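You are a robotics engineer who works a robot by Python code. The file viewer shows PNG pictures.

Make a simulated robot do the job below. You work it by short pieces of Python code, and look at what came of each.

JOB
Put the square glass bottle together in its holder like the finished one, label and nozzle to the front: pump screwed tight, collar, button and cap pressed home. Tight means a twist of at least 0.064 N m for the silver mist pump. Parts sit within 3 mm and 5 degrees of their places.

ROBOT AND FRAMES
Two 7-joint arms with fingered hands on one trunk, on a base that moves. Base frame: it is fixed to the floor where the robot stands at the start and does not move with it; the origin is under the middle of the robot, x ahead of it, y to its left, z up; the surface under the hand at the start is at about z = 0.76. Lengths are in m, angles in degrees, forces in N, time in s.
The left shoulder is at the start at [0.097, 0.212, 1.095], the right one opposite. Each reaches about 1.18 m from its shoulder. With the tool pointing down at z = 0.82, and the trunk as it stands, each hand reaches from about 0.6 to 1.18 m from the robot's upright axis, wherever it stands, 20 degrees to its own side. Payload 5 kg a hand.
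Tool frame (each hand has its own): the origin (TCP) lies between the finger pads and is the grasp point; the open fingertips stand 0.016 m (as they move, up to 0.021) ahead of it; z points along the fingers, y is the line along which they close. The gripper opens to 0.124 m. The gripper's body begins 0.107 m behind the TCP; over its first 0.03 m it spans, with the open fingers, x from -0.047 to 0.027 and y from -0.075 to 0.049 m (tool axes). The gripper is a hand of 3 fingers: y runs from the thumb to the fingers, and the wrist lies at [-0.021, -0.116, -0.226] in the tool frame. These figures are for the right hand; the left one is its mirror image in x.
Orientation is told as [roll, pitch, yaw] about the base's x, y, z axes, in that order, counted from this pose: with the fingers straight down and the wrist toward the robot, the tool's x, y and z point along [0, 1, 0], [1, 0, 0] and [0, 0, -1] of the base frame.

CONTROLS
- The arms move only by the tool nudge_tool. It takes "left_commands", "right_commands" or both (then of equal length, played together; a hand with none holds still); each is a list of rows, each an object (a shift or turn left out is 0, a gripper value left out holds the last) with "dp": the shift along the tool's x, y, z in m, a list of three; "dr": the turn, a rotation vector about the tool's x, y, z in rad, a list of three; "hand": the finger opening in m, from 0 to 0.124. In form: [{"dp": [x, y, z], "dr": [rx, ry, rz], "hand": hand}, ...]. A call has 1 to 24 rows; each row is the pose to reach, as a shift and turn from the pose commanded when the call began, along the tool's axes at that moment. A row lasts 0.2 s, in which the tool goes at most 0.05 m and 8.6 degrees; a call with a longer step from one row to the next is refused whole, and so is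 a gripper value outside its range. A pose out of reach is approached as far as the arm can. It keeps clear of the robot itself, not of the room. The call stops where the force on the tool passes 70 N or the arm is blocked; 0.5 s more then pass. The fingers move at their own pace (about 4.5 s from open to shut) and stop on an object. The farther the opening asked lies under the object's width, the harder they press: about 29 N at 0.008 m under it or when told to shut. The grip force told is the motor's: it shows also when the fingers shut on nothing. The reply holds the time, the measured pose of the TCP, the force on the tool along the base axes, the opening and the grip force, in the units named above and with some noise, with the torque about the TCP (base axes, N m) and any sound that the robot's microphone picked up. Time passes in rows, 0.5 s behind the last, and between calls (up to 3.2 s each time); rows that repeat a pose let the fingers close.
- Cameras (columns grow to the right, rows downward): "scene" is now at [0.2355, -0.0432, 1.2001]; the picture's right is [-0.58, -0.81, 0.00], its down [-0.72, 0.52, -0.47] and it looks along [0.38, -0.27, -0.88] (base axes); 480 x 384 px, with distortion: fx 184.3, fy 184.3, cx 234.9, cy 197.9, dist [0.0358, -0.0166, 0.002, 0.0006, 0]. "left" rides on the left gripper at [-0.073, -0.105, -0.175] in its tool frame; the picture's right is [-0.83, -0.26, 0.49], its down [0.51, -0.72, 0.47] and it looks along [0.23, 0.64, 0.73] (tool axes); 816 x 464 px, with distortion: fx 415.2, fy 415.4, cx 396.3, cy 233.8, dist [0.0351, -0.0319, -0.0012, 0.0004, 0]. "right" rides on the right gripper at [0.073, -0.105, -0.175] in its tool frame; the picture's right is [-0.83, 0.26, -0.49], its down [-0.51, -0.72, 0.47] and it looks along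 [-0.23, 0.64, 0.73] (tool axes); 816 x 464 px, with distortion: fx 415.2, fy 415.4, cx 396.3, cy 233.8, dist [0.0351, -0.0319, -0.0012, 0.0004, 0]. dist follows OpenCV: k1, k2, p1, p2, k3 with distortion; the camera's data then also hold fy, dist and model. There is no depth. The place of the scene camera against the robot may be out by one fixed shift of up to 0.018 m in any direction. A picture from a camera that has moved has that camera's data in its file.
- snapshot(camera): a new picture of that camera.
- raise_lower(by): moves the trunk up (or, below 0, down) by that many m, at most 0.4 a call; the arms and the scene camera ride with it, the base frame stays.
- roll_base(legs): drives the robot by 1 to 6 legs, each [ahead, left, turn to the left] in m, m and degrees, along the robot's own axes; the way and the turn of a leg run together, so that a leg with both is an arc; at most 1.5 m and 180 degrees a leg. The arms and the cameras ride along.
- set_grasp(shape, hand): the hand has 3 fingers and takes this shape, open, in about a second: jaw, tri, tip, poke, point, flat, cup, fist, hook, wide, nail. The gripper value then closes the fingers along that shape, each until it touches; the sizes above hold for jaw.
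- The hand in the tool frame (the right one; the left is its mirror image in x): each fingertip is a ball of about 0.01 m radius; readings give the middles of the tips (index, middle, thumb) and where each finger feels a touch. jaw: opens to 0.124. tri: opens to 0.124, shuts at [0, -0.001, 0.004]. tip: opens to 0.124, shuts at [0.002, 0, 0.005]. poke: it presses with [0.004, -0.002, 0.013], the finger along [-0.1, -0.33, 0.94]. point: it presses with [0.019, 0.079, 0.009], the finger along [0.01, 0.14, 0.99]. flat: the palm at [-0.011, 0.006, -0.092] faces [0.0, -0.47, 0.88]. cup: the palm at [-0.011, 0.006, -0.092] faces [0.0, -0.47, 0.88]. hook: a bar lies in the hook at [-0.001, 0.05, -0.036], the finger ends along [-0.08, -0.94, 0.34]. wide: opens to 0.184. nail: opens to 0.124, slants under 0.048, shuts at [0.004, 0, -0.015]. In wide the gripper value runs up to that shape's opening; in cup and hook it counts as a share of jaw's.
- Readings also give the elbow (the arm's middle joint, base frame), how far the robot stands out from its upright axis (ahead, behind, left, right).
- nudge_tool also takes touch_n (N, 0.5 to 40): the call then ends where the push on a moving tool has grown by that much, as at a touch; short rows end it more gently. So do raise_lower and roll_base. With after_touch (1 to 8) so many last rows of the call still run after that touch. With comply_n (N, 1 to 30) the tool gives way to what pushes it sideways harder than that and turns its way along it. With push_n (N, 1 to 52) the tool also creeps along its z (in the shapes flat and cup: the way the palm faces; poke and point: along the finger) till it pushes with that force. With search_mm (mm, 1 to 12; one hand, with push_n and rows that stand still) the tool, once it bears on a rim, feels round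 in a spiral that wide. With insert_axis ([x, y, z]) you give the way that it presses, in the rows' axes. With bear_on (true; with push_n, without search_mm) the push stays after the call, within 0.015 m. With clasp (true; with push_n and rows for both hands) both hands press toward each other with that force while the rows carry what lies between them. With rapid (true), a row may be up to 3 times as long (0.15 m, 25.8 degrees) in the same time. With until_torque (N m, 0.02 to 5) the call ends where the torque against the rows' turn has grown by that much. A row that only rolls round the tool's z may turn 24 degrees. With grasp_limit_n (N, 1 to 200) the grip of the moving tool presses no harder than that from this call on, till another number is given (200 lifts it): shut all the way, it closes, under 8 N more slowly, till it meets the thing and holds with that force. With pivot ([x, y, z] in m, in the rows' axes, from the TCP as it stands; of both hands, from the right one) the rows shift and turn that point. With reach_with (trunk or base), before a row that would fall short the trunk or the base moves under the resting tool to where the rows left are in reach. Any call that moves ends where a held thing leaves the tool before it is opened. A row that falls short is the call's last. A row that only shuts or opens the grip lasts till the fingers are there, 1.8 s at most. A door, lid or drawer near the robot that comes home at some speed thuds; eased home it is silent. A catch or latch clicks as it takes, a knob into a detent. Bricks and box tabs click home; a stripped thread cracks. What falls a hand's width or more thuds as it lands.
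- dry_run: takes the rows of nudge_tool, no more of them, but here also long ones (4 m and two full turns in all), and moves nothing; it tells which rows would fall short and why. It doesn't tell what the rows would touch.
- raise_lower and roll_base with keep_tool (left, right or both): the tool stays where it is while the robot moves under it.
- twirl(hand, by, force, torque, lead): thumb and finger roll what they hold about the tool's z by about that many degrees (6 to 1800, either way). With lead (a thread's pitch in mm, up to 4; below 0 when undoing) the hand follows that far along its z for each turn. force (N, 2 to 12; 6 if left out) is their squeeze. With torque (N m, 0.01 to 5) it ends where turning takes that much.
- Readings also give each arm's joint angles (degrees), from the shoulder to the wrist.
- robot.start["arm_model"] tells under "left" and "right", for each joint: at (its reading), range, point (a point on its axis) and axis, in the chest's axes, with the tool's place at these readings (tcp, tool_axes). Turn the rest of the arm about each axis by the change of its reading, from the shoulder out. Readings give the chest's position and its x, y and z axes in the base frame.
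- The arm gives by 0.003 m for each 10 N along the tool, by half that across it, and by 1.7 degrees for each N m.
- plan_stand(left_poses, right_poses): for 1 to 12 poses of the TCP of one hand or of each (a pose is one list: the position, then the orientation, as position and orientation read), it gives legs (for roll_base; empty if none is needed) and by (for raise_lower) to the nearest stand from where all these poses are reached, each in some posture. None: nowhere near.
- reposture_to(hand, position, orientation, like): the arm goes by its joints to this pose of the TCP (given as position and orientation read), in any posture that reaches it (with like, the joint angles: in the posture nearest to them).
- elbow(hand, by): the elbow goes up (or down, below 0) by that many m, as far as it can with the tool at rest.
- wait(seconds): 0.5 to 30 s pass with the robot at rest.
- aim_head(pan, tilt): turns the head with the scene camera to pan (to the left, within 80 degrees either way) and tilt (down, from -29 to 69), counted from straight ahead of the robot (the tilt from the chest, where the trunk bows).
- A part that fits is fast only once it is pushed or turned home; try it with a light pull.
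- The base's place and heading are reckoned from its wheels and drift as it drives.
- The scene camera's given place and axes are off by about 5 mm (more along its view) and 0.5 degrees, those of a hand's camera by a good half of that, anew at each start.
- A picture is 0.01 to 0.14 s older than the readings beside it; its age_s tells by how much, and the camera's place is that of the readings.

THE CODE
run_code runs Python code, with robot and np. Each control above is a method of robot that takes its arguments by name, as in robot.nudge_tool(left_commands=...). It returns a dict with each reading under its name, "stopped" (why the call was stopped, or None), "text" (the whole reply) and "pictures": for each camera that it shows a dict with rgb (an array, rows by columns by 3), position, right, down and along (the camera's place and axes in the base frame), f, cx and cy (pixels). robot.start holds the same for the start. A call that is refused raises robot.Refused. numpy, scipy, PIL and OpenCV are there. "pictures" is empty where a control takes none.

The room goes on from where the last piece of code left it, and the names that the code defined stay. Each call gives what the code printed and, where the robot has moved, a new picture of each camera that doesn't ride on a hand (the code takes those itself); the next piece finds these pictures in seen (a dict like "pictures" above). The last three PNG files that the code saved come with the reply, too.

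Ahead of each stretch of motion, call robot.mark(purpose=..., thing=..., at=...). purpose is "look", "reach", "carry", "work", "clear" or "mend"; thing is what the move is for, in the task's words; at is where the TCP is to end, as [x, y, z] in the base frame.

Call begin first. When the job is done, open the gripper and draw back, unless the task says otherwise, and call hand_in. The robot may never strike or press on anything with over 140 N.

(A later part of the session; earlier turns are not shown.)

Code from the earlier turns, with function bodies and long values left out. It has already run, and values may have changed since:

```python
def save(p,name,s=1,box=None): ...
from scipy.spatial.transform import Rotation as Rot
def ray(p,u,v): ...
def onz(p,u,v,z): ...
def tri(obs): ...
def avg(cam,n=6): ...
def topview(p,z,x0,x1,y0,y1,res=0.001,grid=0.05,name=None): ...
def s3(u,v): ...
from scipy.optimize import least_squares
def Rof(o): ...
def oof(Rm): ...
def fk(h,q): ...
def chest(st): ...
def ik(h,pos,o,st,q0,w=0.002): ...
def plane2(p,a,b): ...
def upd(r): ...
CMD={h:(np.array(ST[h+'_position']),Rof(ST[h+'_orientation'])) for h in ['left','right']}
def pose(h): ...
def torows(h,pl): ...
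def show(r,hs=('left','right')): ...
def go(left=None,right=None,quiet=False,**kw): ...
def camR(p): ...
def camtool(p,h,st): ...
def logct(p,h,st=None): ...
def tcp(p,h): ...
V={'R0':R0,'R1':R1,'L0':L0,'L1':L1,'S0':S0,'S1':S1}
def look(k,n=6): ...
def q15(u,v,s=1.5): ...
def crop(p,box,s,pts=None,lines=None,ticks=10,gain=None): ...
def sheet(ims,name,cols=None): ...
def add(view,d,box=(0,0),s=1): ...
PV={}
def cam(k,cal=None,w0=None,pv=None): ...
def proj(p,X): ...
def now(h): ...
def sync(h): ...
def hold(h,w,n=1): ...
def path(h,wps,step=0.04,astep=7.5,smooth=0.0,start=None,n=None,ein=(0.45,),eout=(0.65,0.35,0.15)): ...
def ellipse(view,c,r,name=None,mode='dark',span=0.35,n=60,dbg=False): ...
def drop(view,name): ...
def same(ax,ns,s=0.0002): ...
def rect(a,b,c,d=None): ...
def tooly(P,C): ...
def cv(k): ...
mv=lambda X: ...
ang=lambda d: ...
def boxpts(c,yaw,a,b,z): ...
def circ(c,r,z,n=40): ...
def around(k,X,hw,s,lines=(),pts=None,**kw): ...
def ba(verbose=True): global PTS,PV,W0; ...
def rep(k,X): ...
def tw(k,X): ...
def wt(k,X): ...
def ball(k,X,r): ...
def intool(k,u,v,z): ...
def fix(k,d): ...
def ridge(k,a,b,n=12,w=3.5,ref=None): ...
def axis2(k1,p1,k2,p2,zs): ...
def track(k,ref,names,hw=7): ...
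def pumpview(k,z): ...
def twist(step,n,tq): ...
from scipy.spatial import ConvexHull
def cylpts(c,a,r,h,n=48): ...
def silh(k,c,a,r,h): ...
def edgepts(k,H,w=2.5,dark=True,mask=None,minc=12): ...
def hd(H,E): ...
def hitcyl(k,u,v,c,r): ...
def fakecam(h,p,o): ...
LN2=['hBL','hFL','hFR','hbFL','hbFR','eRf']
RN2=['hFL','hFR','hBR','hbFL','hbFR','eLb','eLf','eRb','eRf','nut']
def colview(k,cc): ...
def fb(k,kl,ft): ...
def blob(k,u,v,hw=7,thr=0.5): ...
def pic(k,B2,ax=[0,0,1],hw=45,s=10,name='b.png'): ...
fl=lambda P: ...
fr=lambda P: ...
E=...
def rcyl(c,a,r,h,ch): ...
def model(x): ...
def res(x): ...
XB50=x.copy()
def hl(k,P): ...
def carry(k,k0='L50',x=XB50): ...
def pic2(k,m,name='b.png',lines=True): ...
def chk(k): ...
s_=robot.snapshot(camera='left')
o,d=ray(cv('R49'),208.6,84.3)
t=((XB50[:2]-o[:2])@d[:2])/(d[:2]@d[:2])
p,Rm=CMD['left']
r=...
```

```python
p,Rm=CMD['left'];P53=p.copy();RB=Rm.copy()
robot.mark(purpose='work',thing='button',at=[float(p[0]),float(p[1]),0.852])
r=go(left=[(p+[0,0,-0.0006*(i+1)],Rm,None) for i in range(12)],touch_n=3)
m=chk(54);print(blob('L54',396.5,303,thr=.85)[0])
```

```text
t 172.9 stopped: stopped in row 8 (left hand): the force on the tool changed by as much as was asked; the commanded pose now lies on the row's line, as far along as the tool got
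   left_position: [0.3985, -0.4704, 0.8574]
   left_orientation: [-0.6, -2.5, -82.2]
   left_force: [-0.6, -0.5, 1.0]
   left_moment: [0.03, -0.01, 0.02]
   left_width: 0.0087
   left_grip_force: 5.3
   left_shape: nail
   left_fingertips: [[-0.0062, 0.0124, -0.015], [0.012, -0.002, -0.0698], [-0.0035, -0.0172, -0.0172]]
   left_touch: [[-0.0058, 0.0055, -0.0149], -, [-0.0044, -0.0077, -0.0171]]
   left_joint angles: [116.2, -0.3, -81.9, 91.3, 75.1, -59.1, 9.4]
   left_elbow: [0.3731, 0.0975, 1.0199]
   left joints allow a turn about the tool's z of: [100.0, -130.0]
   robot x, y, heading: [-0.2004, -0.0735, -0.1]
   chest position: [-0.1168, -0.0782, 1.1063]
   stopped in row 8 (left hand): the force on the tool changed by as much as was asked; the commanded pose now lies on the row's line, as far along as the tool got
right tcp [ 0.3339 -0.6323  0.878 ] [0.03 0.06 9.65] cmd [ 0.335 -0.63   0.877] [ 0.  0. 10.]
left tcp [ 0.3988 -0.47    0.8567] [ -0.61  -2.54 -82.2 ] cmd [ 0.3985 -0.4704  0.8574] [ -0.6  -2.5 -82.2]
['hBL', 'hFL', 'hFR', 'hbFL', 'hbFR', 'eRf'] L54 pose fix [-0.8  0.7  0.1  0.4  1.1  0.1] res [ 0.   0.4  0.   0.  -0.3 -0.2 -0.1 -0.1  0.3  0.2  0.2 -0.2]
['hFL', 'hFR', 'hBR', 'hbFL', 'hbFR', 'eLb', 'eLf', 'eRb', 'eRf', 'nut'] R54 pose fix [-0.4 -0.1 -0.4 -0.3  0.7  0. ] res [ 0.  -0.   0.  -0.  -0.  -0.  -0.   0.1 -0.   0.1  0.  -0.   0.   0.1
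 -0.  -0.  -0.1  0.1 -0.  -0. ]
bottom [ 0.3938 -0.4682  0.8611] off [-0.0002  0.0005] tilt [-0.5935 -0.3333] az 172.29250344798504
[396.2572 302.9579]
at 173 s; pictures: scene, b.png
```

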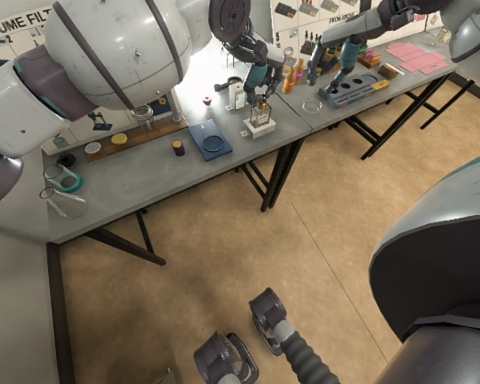

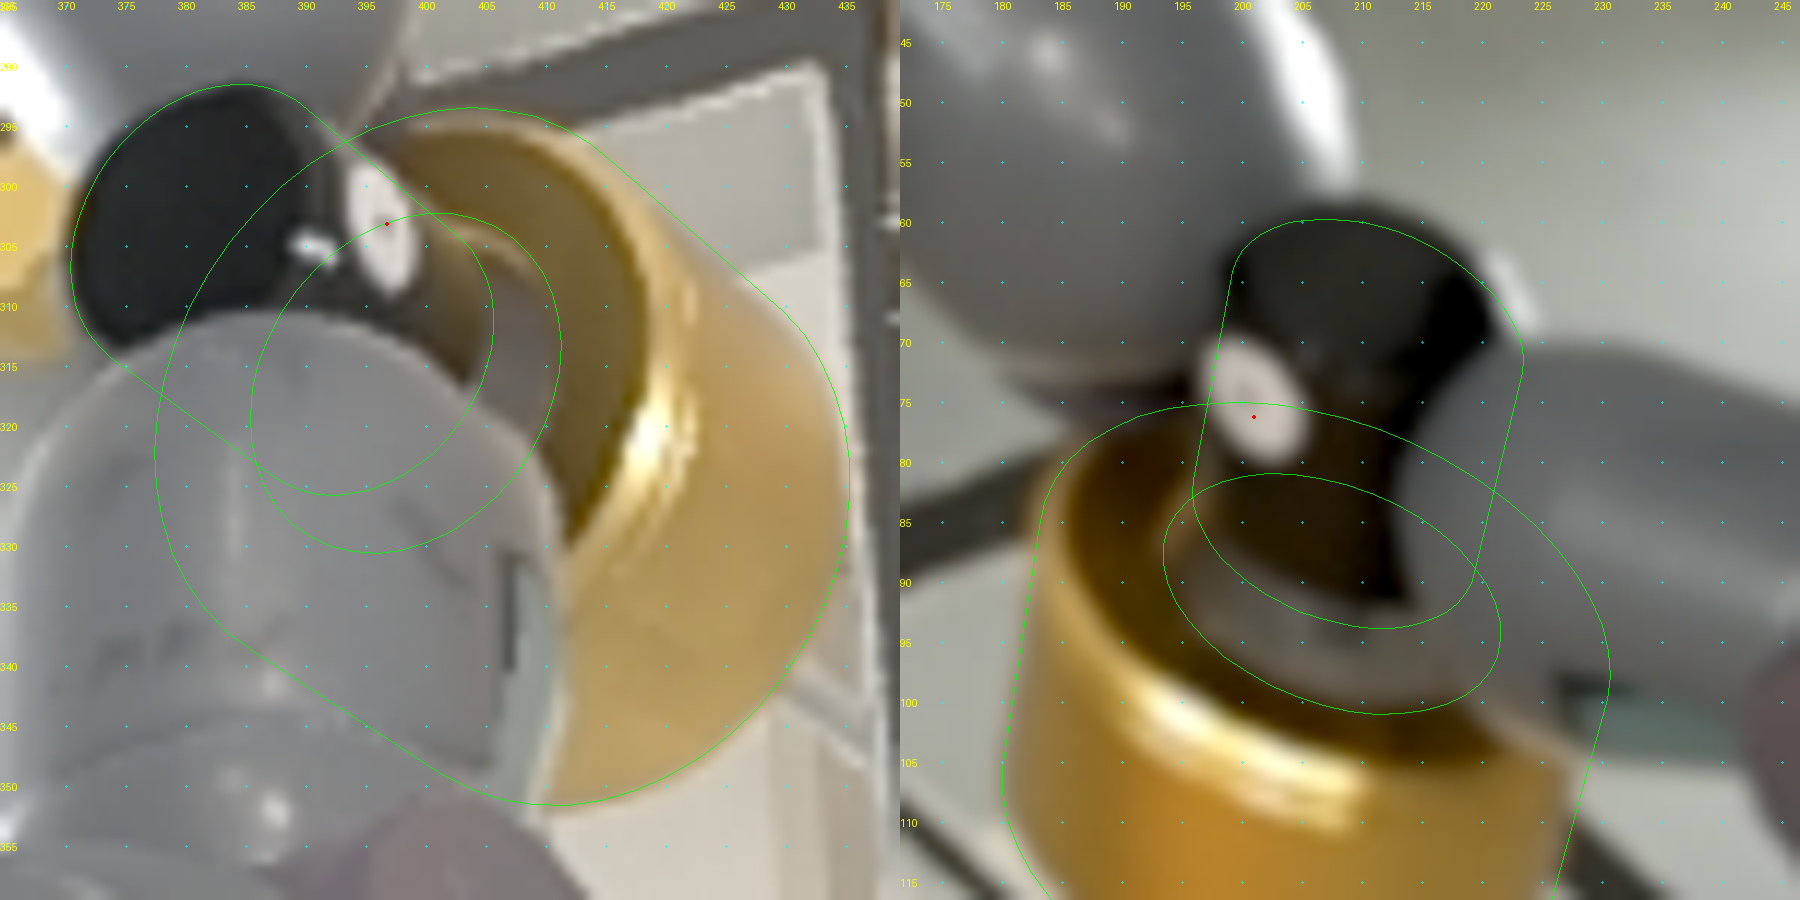

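```python
sheet([crop(V['L54'],(365,285,440,360),12,gain=(0,200,0.55),ticks=5),crop(V['R54'],(172,42,247,117),12,gain=(20,200,0.6),ticks=5)],'b.png')
sheet([crop(V['L53'],(365,285,440,360),12,gain=(0,200,0.55),ticks=5),crop(V['R53'],(172,42,247,117),12,gain=(20,200,0.6),ticks=5)],'a.png')
```

```text
at 173 s; pictures: b.png, a.png
```

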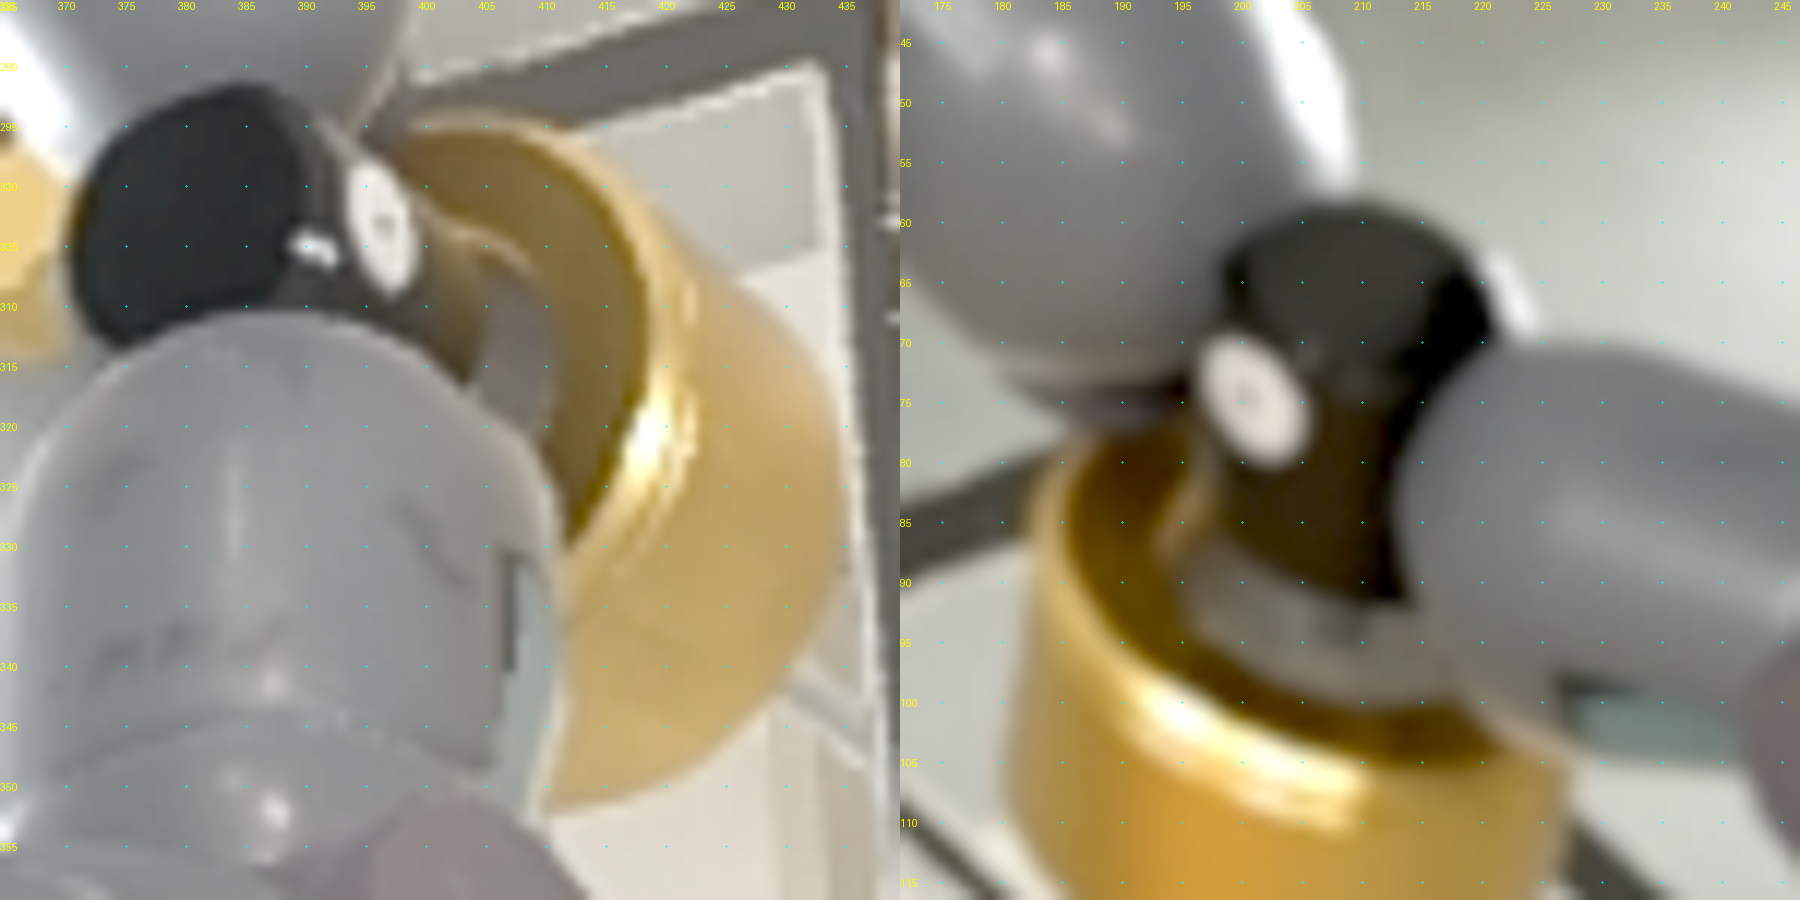

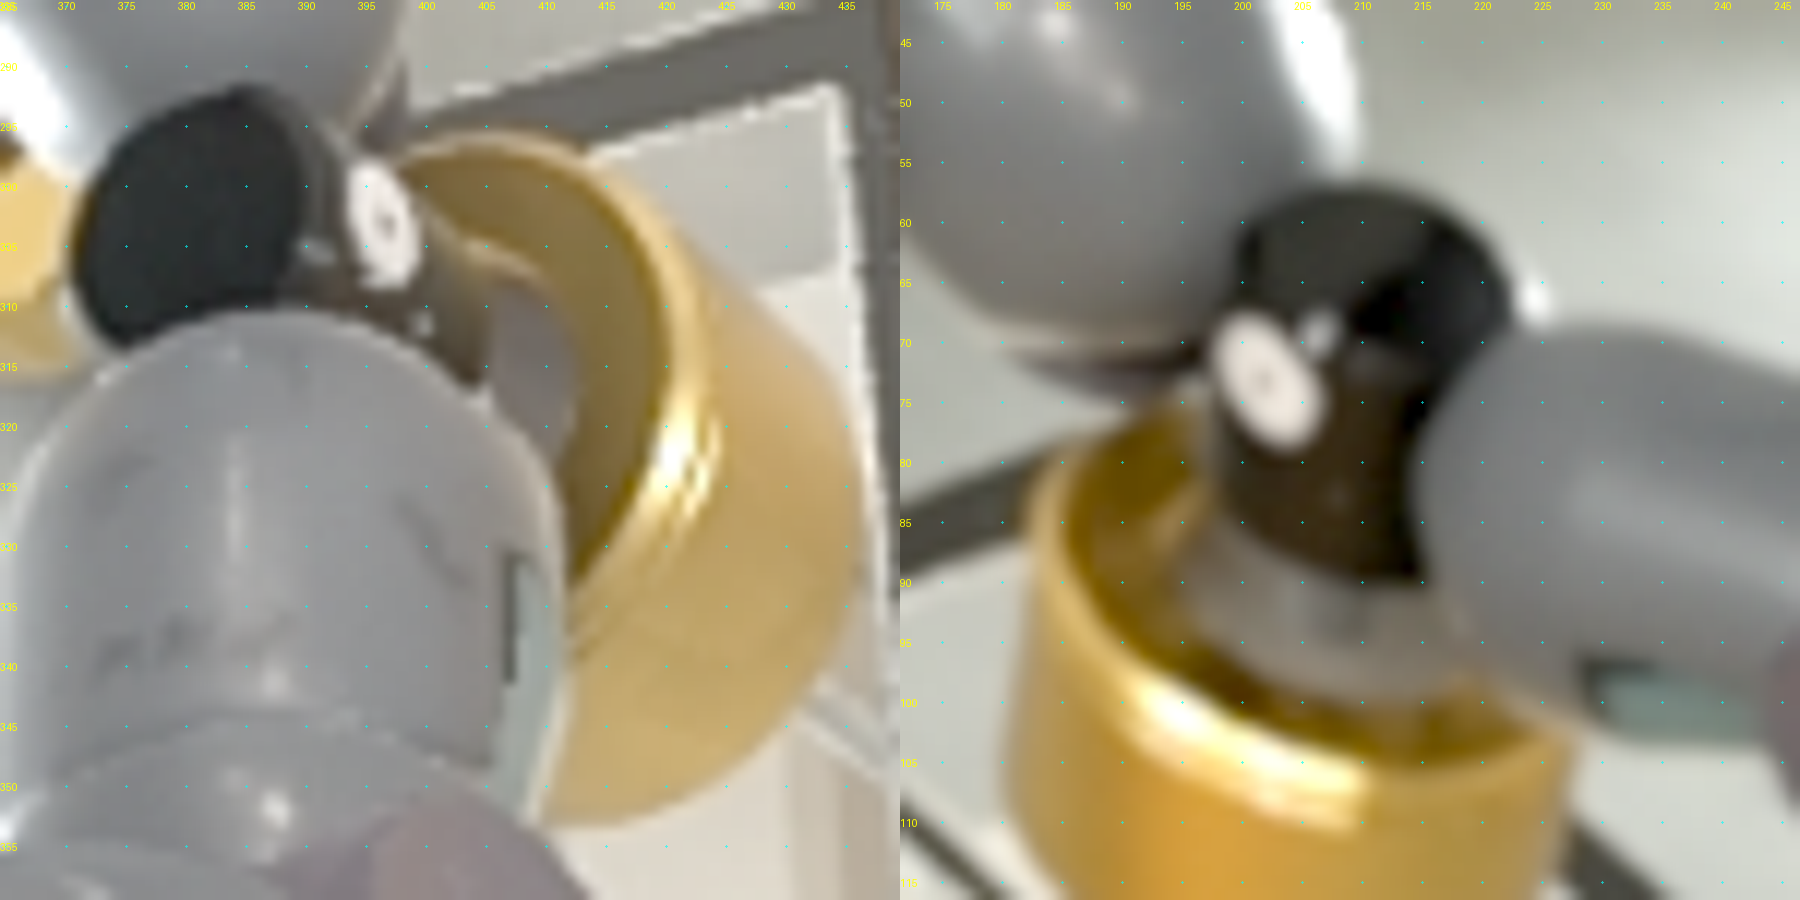

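```python
def fitb(k,EL,ER,nl,nr,CL=None,CR=None,x0=None):
    L,R='L%d'%k,'R%d'%k;x0=XB50.copy() if x0 is None else x0
    pv0=PV[L].copy()
    def un(y):
        x=x0.copy();x[3:9]=y[:6];x[:3]=x0[:3]+y[9:12];return x,cam(L,pv=pv0+np.r_[y[6:9],0,0,0])
    def res(y):
        x,cl=un(y);m=model(x);o=[]
        for c,e,n in ((cl,EL,'but'),(cv(R),ER,'but'),(cl,CL,'col'),(cv(R),CR,'col')):
            if e is not None: o.append(hd(ConvexHull(proj(c,m[n])),e)/0.35)
        for c,e in ((cl,nl),(cv(R),nr)):
            if e is not None: o.append((proj(c,m['nz'])[0]-e)/0.25)
        return np.r_[np.concatenate(o),y[6:9]/0.0004,y[9:12]/[.0002,.0002,.00005],y[3:5]/0.1]
    y0=np.r_[x0[0],x0[1],0.874,0,0,172,np.zeros(6)]
    s=least_squares(res,y0,x_scale=np.array([.001]*3+[.02,.02,3]+[.0003]*6),loss='soft_l1',f_scale=2);x,cl=un(s.x);PV[L]=pv0+np.r_[s.x[6:9],0,0,0]
    a=np.r_[x[6:8],1];b=x[3:6]-a*x[14]
    print(k,'top',x[3:6],'bottom',b,'off mm',((b-x[:3])*1000).round(2),'tilt',np.degrees(x[6:8]).round(1),'az',x[8].round(1),'cam',(s.x[6:]*1000).round(2),'rms',np.sqrt((s.fun**2).mean()).round(2))
    return x
CR=E[('R','col')][1:]
X53=fitb(53,fl([(112,347),(82,305),(70,250),(82,195),(115,150),(170,110),(240,86),(280,92),(325,122),(478,275),(493,325),(480,385)]),fr([(1235,255),(1260,210),(1310,186),(1360,183),(1420,195),(1480,235),(1520,295),(1212,470),(1230,525),(1280,562),(1340,582),(1400,586)]),fl([(386,224)])[0],fr([(1264,381)])[0],fl([(420,140),(490,128),(560,138),(630,172),(700,240),(770,298),(835,375),(865,480),(855,600),(800,715),(720,785),(640,818),(560,823)]),CR)
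X54=fitb(54,fl([(110,347),(80,305),(68,245),(80,195),(112,148),(170,108),(240,84),(280,90),(325,122),(470,270),(485,320),(470,385)]),fr([(1222,275),(1250,228),(1300,205),(1350,200),(1410,210),(1465,250),(1500,300),(1212,495),(1225,535),(1260,568),(1320,595),(1380,605)]),fl([(384,225)])[0],fr([(1250,399)])[0],fl([(420,120),(480,105),(560,118),(630,165),(690,235),(760,298),(820,375),(848,480),(835,600),(780,700),(700,770),(620,803),(560,812)]),CR)
pic2(54,model(X54))
```

```text
53 top [ 0.3937 -0.4684  0.8768] bottom [ 0.3942 -0.4681  0.8633] off mm [0.03 0.52 6.37] tilt [-2.2 -1.5] az 172.5 cam [ 0.16 -0.01 -0.06  0.11  0.04  0.01] rms 0.82
54 top [ 0.3935 -0.468   0.8755] bottom [ 0.3944 -0.4679  0.8621] off mm [0.17 0.57 5.09] tilt [-3.8 -0.1] az 171.6 cam [ 0.27 -0.08  0.23  0.15  0.11  0.01] rms 1.04
at 173 s; pictures: b.png
```

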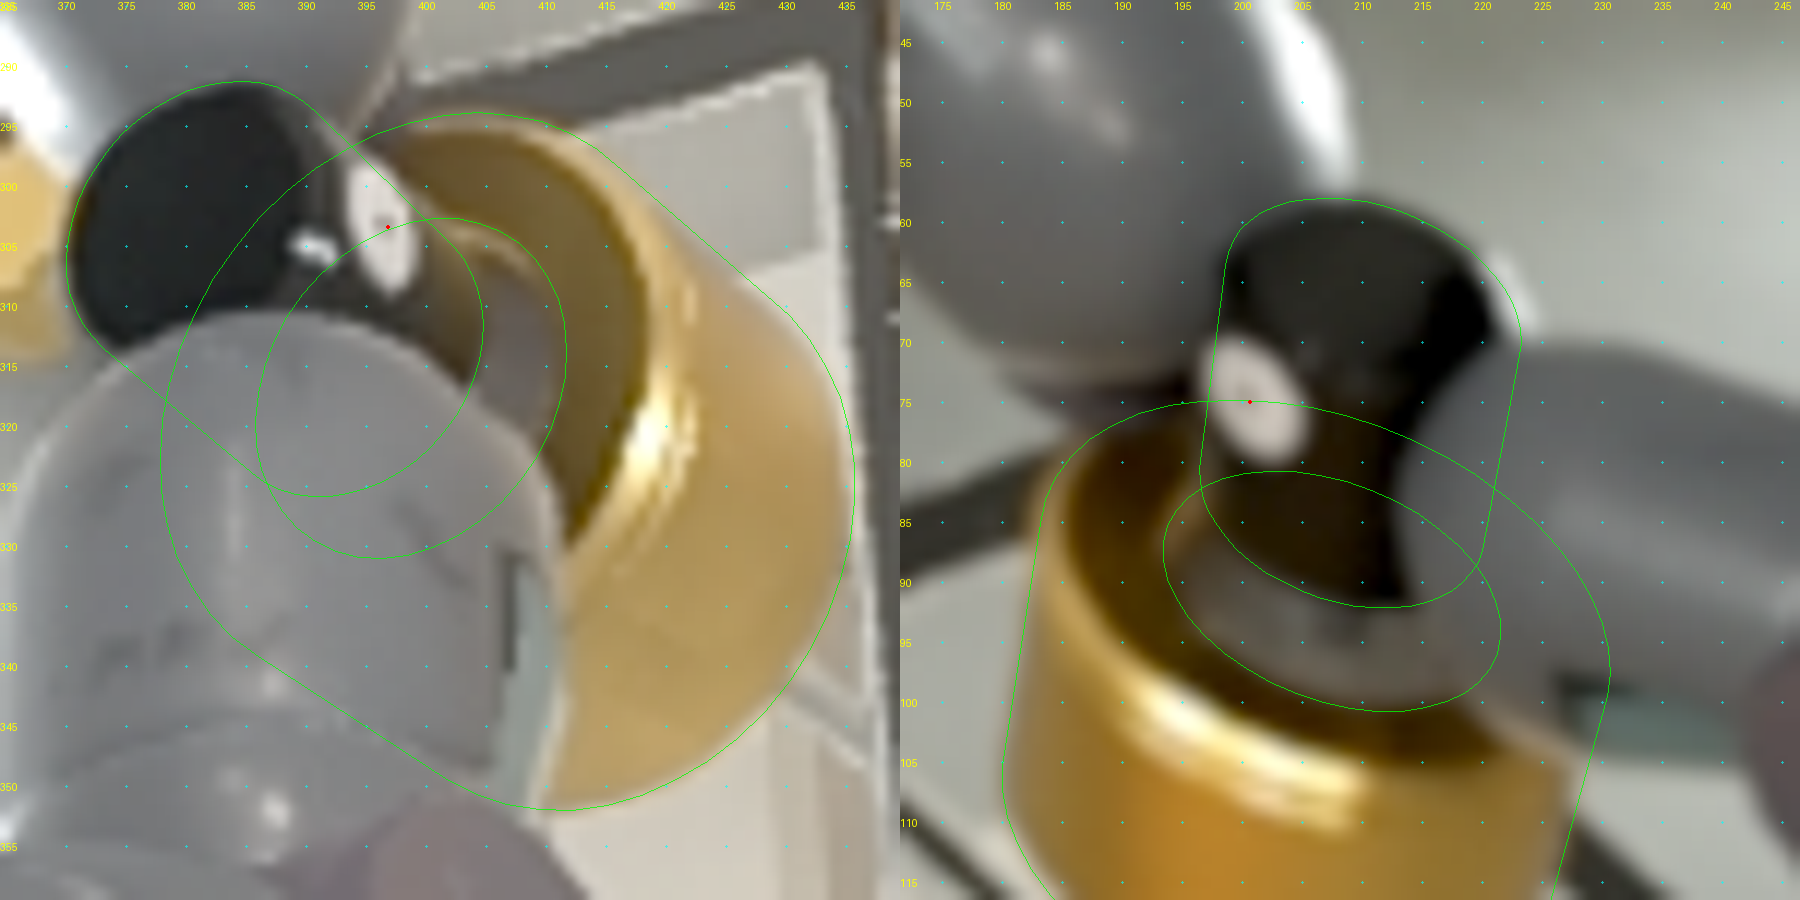

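```python
a=np.r_[X54[6:8],1];bbt=wt('L54',X54[3:6]-a*X54[14]);print(bbt)
KREF=['L54',X54]
def chk(k):
    look(k);L,R='L%d'%k,'R%d'%k;PV[L]=PV[KREF[0]].copy();track(L,KREF[0],LN2);track(R,'R50',RN2)
    x=KREF[1];m=carry(L,*KREF);b=tw(L,bbt);t=tw(L,wt(KREF[0],x[3:6]));n=m['nz'][0]
    print('bottom',b,'off',(b-x[:3])*1000,'tilt',np.degrees((t-b)[:2]/.0135),'az',ang(n-(t+(b-t)*.28)))
    pic2(k,m);return m
p,Rm=CMD['left'];piv=p+Rm@bbt
def about(d,rv):
    Rn=Rot.from_rotvec(np.radians(rv)).as_matrix()@Rm;return (piv+np.array(d)-Rn@bbt,Rn,None)
pl=[about([0,-0.0001,0.0008],[0,0.4,0]),about([0,-0.0004,0.001],[0,1.6,0.3]),about([0,-0.0005,0.0008],[0,2.6,0.5]),about([0,-0.0005,0.0006],[0,2.8,0.5])]
r=go(left=pl+[pl[-1]]*2,quiet=True)
print(r['left_force'],r.get('left_mean force'),r['left_touch'],r['left_fingertips'])
m=chk(55)
```

```text
[-0.0035 -0.0016 -0.0052]
[1.3, 0.3, 0.5] [0.2, -0.04, -0.53] [[-0.0062, 0.0044, -0.0153], None, [-0.0026, -0.0083, -0.0159]] [[-0.0062, 0.0124, -0.015], [0.012, -0.002, -0.0698], [-0.0035, -0.0172, -0.0172]]
right tcp [ 0.3341 -0.6323  0.878 ] [0.03 0.07 9.65] cmd [ 0.335 -0.63   0.877] [ 0.  0. 10.]
left tcp [ 0.397  -0.4715  0.8587] [ -3.17  -1.86 -81.57] cmd [ 0.3983 -0.4709  0.8578] [ -3.37  -2.11 -81.59]
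['hBL', 'hFL', 'hFR', 'hbFL', 'hbFR', 'eRf'] L55 pose fix [ 0.9  1.3 -0.9  2.  -1.   0.1] res [-0.  -0.2  0.  -0.   0.2  0.1 -0.2  0.   0.   0.4 -0.1  0. ]
['hFL', 'hFR', 'hBR', 'hbFL', 'hbFR', 'eLb', 'eLf', 'eRb', 'eRf', 'nut'] R55 pose fix [-0.4 -0.1 -0.4 -0.4  0.7  0.2] res [ 0.  -0.   0.   0.  -0.1 -0.   0.   0.   0.   0.1 -0.   0.  -0.   0.1
  0.  -0.  -0.1  0.  -0.  -0. ]
bottom [ 0.3947 -0.4686  0.863 ] off [ 0.4727 -0.0692  5.9932] tilt [-1.4158 -0.6086] az 172.15187962199374
at 174 s; pictures: scene, b.png
```

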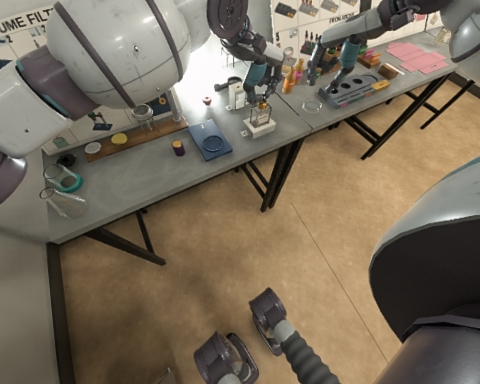

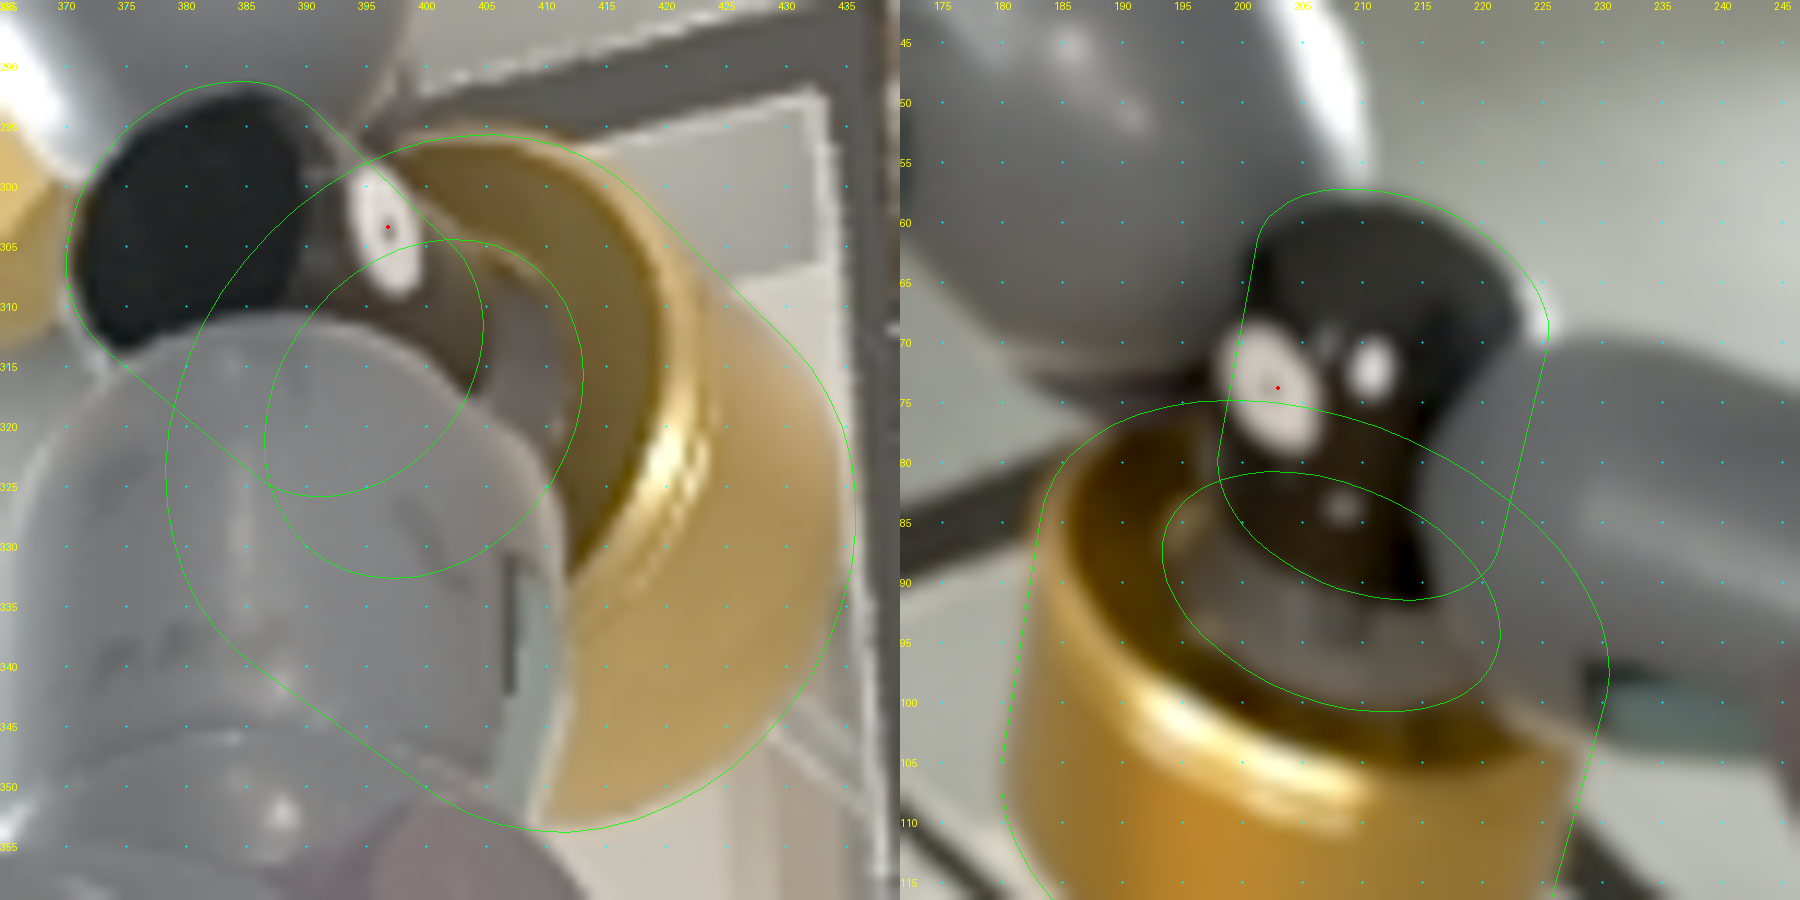

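```python
p,Rm=CMD['left'];P55=p.copy();RB=Rm.copy()
r=go(left=[(p+[0,0,-0.0007*(i+1)],Rm,None) for i in range(16)],touch_n=7.5)
m=chk(56)
sheet([crop(V['L56'],(365,285,440,360),12,gain=(0,200,0.55),ticks=5),crop(V['R56'],(172,42,247,117),12,gain=(20,200,0.6),ticks=5)],'a.png')
```

```text
t 177.4 stopped: stopped in row 14 (left hand): the force on the tool changed by as much as was asked; the commanded pose now lies on the row's line, as far along as the tool got
   left_position: [0.3972, -0.4703, 0.8532]
   left_orientation: [-3.0, -1.9, -81.6]
   left_force: [-0.2, 0.4, 2.0]
   left_moment: [-0.01, -0.03, -0.03]
   left_width: 0.0085
   left_grip_force: 4.3
   left_shape: nail
   left_fingertips: [[-0.0062, 0.0124, -0.015], [0.012, -0.002, -0.0698], [-0.0035, -0.0172, -0.0172]]
   left_touch: [[-0.0052, 0.0038, -0.0146], -, [-0.0038, -0.008, -0.0168]]
   left_joint angles: [115.3, -0.7, -81.3, 89.9, 76.9, -59.8, 8.9]
   left_elbow: [0.3681, 0.0931, 1.0128]
   left joints allow a turn about the tool's z of: [90.0, -120.0]
   robot x, y, heading: [-0.2005, -0.0735, -0.1]
   chest position: [-0.117, -0.0779, 1.1063]
   stopped in row 14 (left hand): the force on the tool changed by as much as was asked; the commanded pose now lies on the row's line, as far along as the tool got
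right tcp [ 0.3337 -0.6321  0.8783] [0.01 0.06 9.65] cmd [ 0.335 -0.63   0.877] [ 0.  0. 10.]
left tcp [ 0.3973 -0.4707  0.8531] [ -3.13  -1.82 -81.58] cmd [ 0.3972 -0.4703  0.8532] [ -3.   -1.9 -81.6]
['hBL', 'hFL', 'hFR', 'hbFL', 'hbFR', 'eRf'] L56 pose fix [-0.   0.5 -0.4  1.1 -0.  -0.1] res [-0.  -0.  -0.  -0.2  0.1 -0.   0.   0.2 -0.1  0.3  0.  -0. ]
['hFL', 'hFR', 'hBR', 'hbFL', 'hbFR', 'eLb', 'eLf', 'eRb', 'eRf', 'nut'] R56 pose fix [-0.3 -0.1 -0.5 -0.4  0.7  0. ] res [ 0.2 -0.  -0.  -0.  -0.1 -0.   0.   0.2 -0.1 -0.   0.  -0.1 -0.1  0.
  0.   0.   0.   0.1 -0.1 -0.1]
bottom [ 0.3938 -0.4688  0.8579] off [-0.3792 -0.2484  0.9245] tilt [-1.3816 -0.6397] az 172.14905140932663
at 177 s; pictures: scene, b.png, a.png
```

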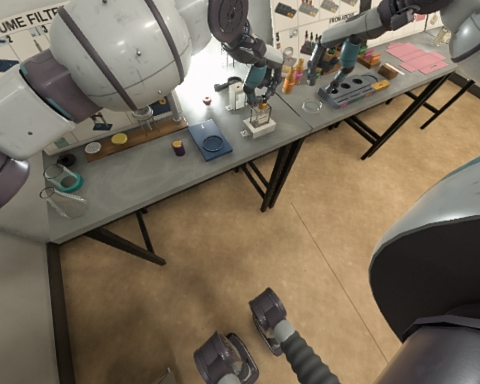

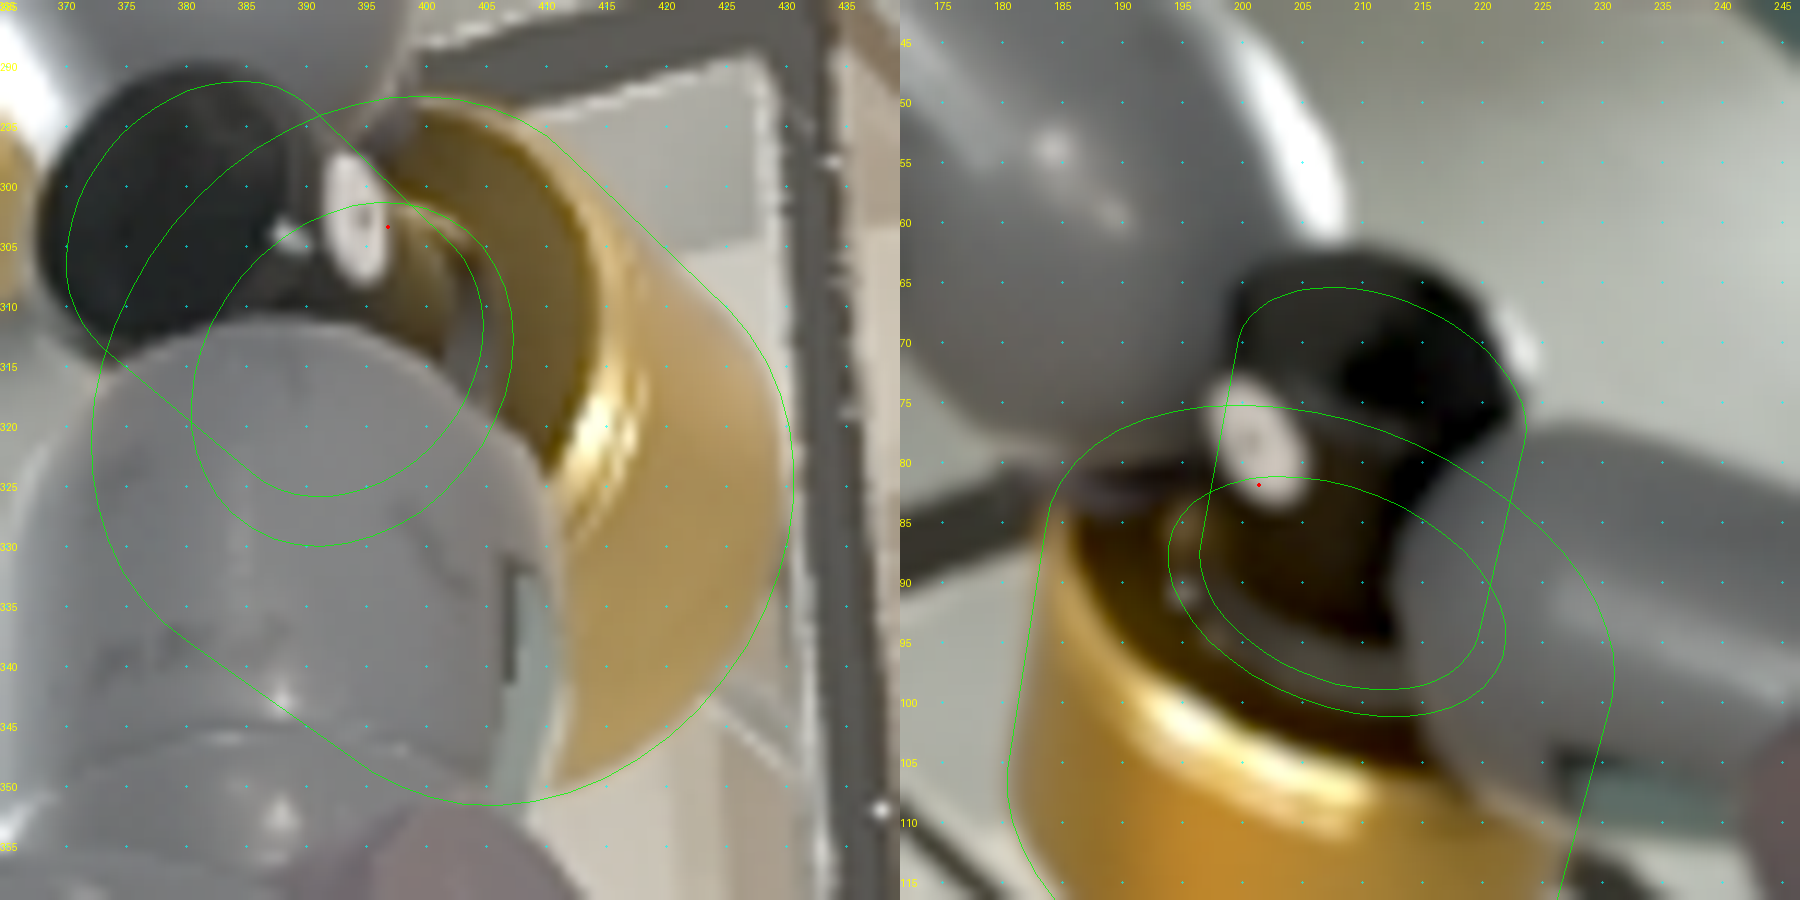

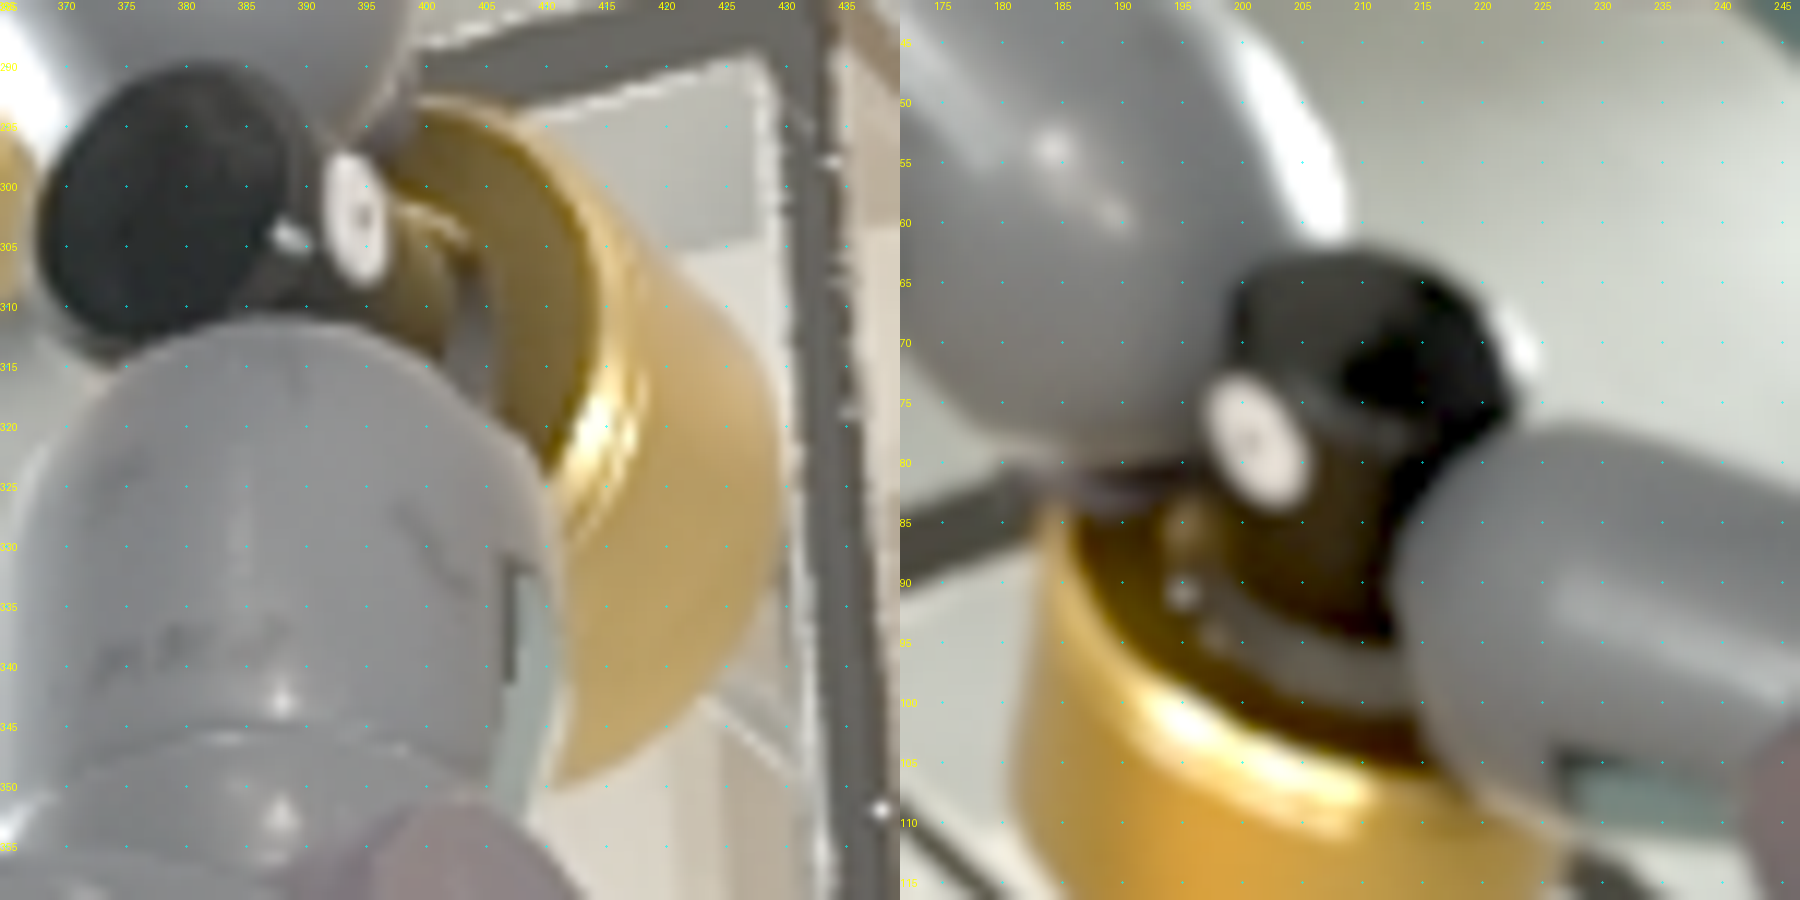

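```python
X56=fitb(56,fl([(100,368),(55,335),(36,270),(37,205),(65,140),(120,88),(190,62),(250,70),(295,105),(440,255),(455,300),(443,360)]),fr([(1228,310),(1248,275),(1295,252),(1350,248),(1420,260),(1480,296),(1515,350),(1220,580),(1265,620),(1320,642),(1380,650)]),fl([(363,217)])[0],fr([(1253,442)])[0],fl([(420,93),(480,100),(540,128),(620,200),(700,278),(760,355),(785,460),(778,570),(730,675),(650,755),(570,790)]),fr([(1035,530),(1022,630),(1008,740),(1012,810),(1047,880)]))
pic2(56,model(X56))
print(r['text'])
for k in sorted([k for k in V if k[0]=='L' and 35<=int(k[1:])<=41],key=lambda k:int(k[1:])):
    s=V[k]['st'];print(k,s['t'],s['left_position'],s['left_force'],s.get('left_mean force'),s.get('heard'),s['stopped'],s['left_width'],s['left_grip_force'])
```

```text
56 top [ 0.3934 -0.4682  0.8736] bottom [ 0.3938 -0.4689  0.8602] off mm [-0.18 -0.43  3.22] tilt [-1.9  2.7] az 170.3 cam [-0.04 -0.11 -0.56 -0.04  0.19  0.01] rms 0.88
t: 177.4
left_position: [0.3972, -0.4703, 0.8532]
left_orientation: [-3.0, -1.9, -81.6]
left_force: [-0.2, 0.4, 2.0]
left_moment: [-0.01, -0.03, -0.03]
left_width: 0.0085
left_grip_force: 4.3
left_shape: nail
left_fingertips: [[-0.0062, 0.0124, -0.015], [0.012, -0.002, -0.0698], [-0.0035, -0.0172, -0.0172]]
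left_touch: [[-0.0052, 0.0038, -0.0146], -, [-0.0038, -0.008, -0.0168]]
left_joint angles: [115.3, -0.7, -81.3, 89.9, 76.9, -59.8, 8.9]
left_elbow: [0.3681, 0.0931, 1.0128]
right_position: [0.3332, -0.6323, 0.878]
right_orientation: [0.0, 0.1, 9.6]
right_force: [-0.3, 0.4, -0.3]
right_moment: [0.01, 0.0, 0.03]
right_width: 0.0317
right_grip_force: 0.1
right_shape: tip
right_fingertips: [[0.0015, 0.0266, 0.0045], [-0.0133, -0.0035, -0.0577], [0.0002, -0.0276, 0.0027]]
right_joint angles: [-19.2, 69.9, 65.3, 123.2, 81.5, -66.6, 5.8]
right_elbow: [-0.2015, -0.7496, 1.0056]
left joints allow a turn about the tool's z of: [90.0, -120.0]
trunk travel left (down, up): [-0.283, 0.28]
robot x, y, heading: [-0.2005, -0.0735, -0.1]
stands out: [0.685, 0.296, 0.279, 0.749]
chest position: [-0.117, -0.0779, 1.1063]
chest axes: [[0.8116, -0.0003, -0.5843], [0.0002, 1.0, -0.0002], [0.5843, 0.0001, 0.8116]]
head pan, tilt: [-35.6, 62.2]
stopped in row 14 (left hand): the force on the tool changed by as much as was asked; the commanded pose now lies on the row's line, as far along as the tool got
Traceback (most recent call last):
  File "code98", line 4, in <module>
    for k in sorted([k for k in V if k[0]=='L' and 35<=int(k[1:])<=41],key=lambda k:int(k[1:])):
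                                                       ~~~^^^^^^^
ValueError: invalid literal for int() with base 10: '29b'
at 177 s; pictures: b.png
```

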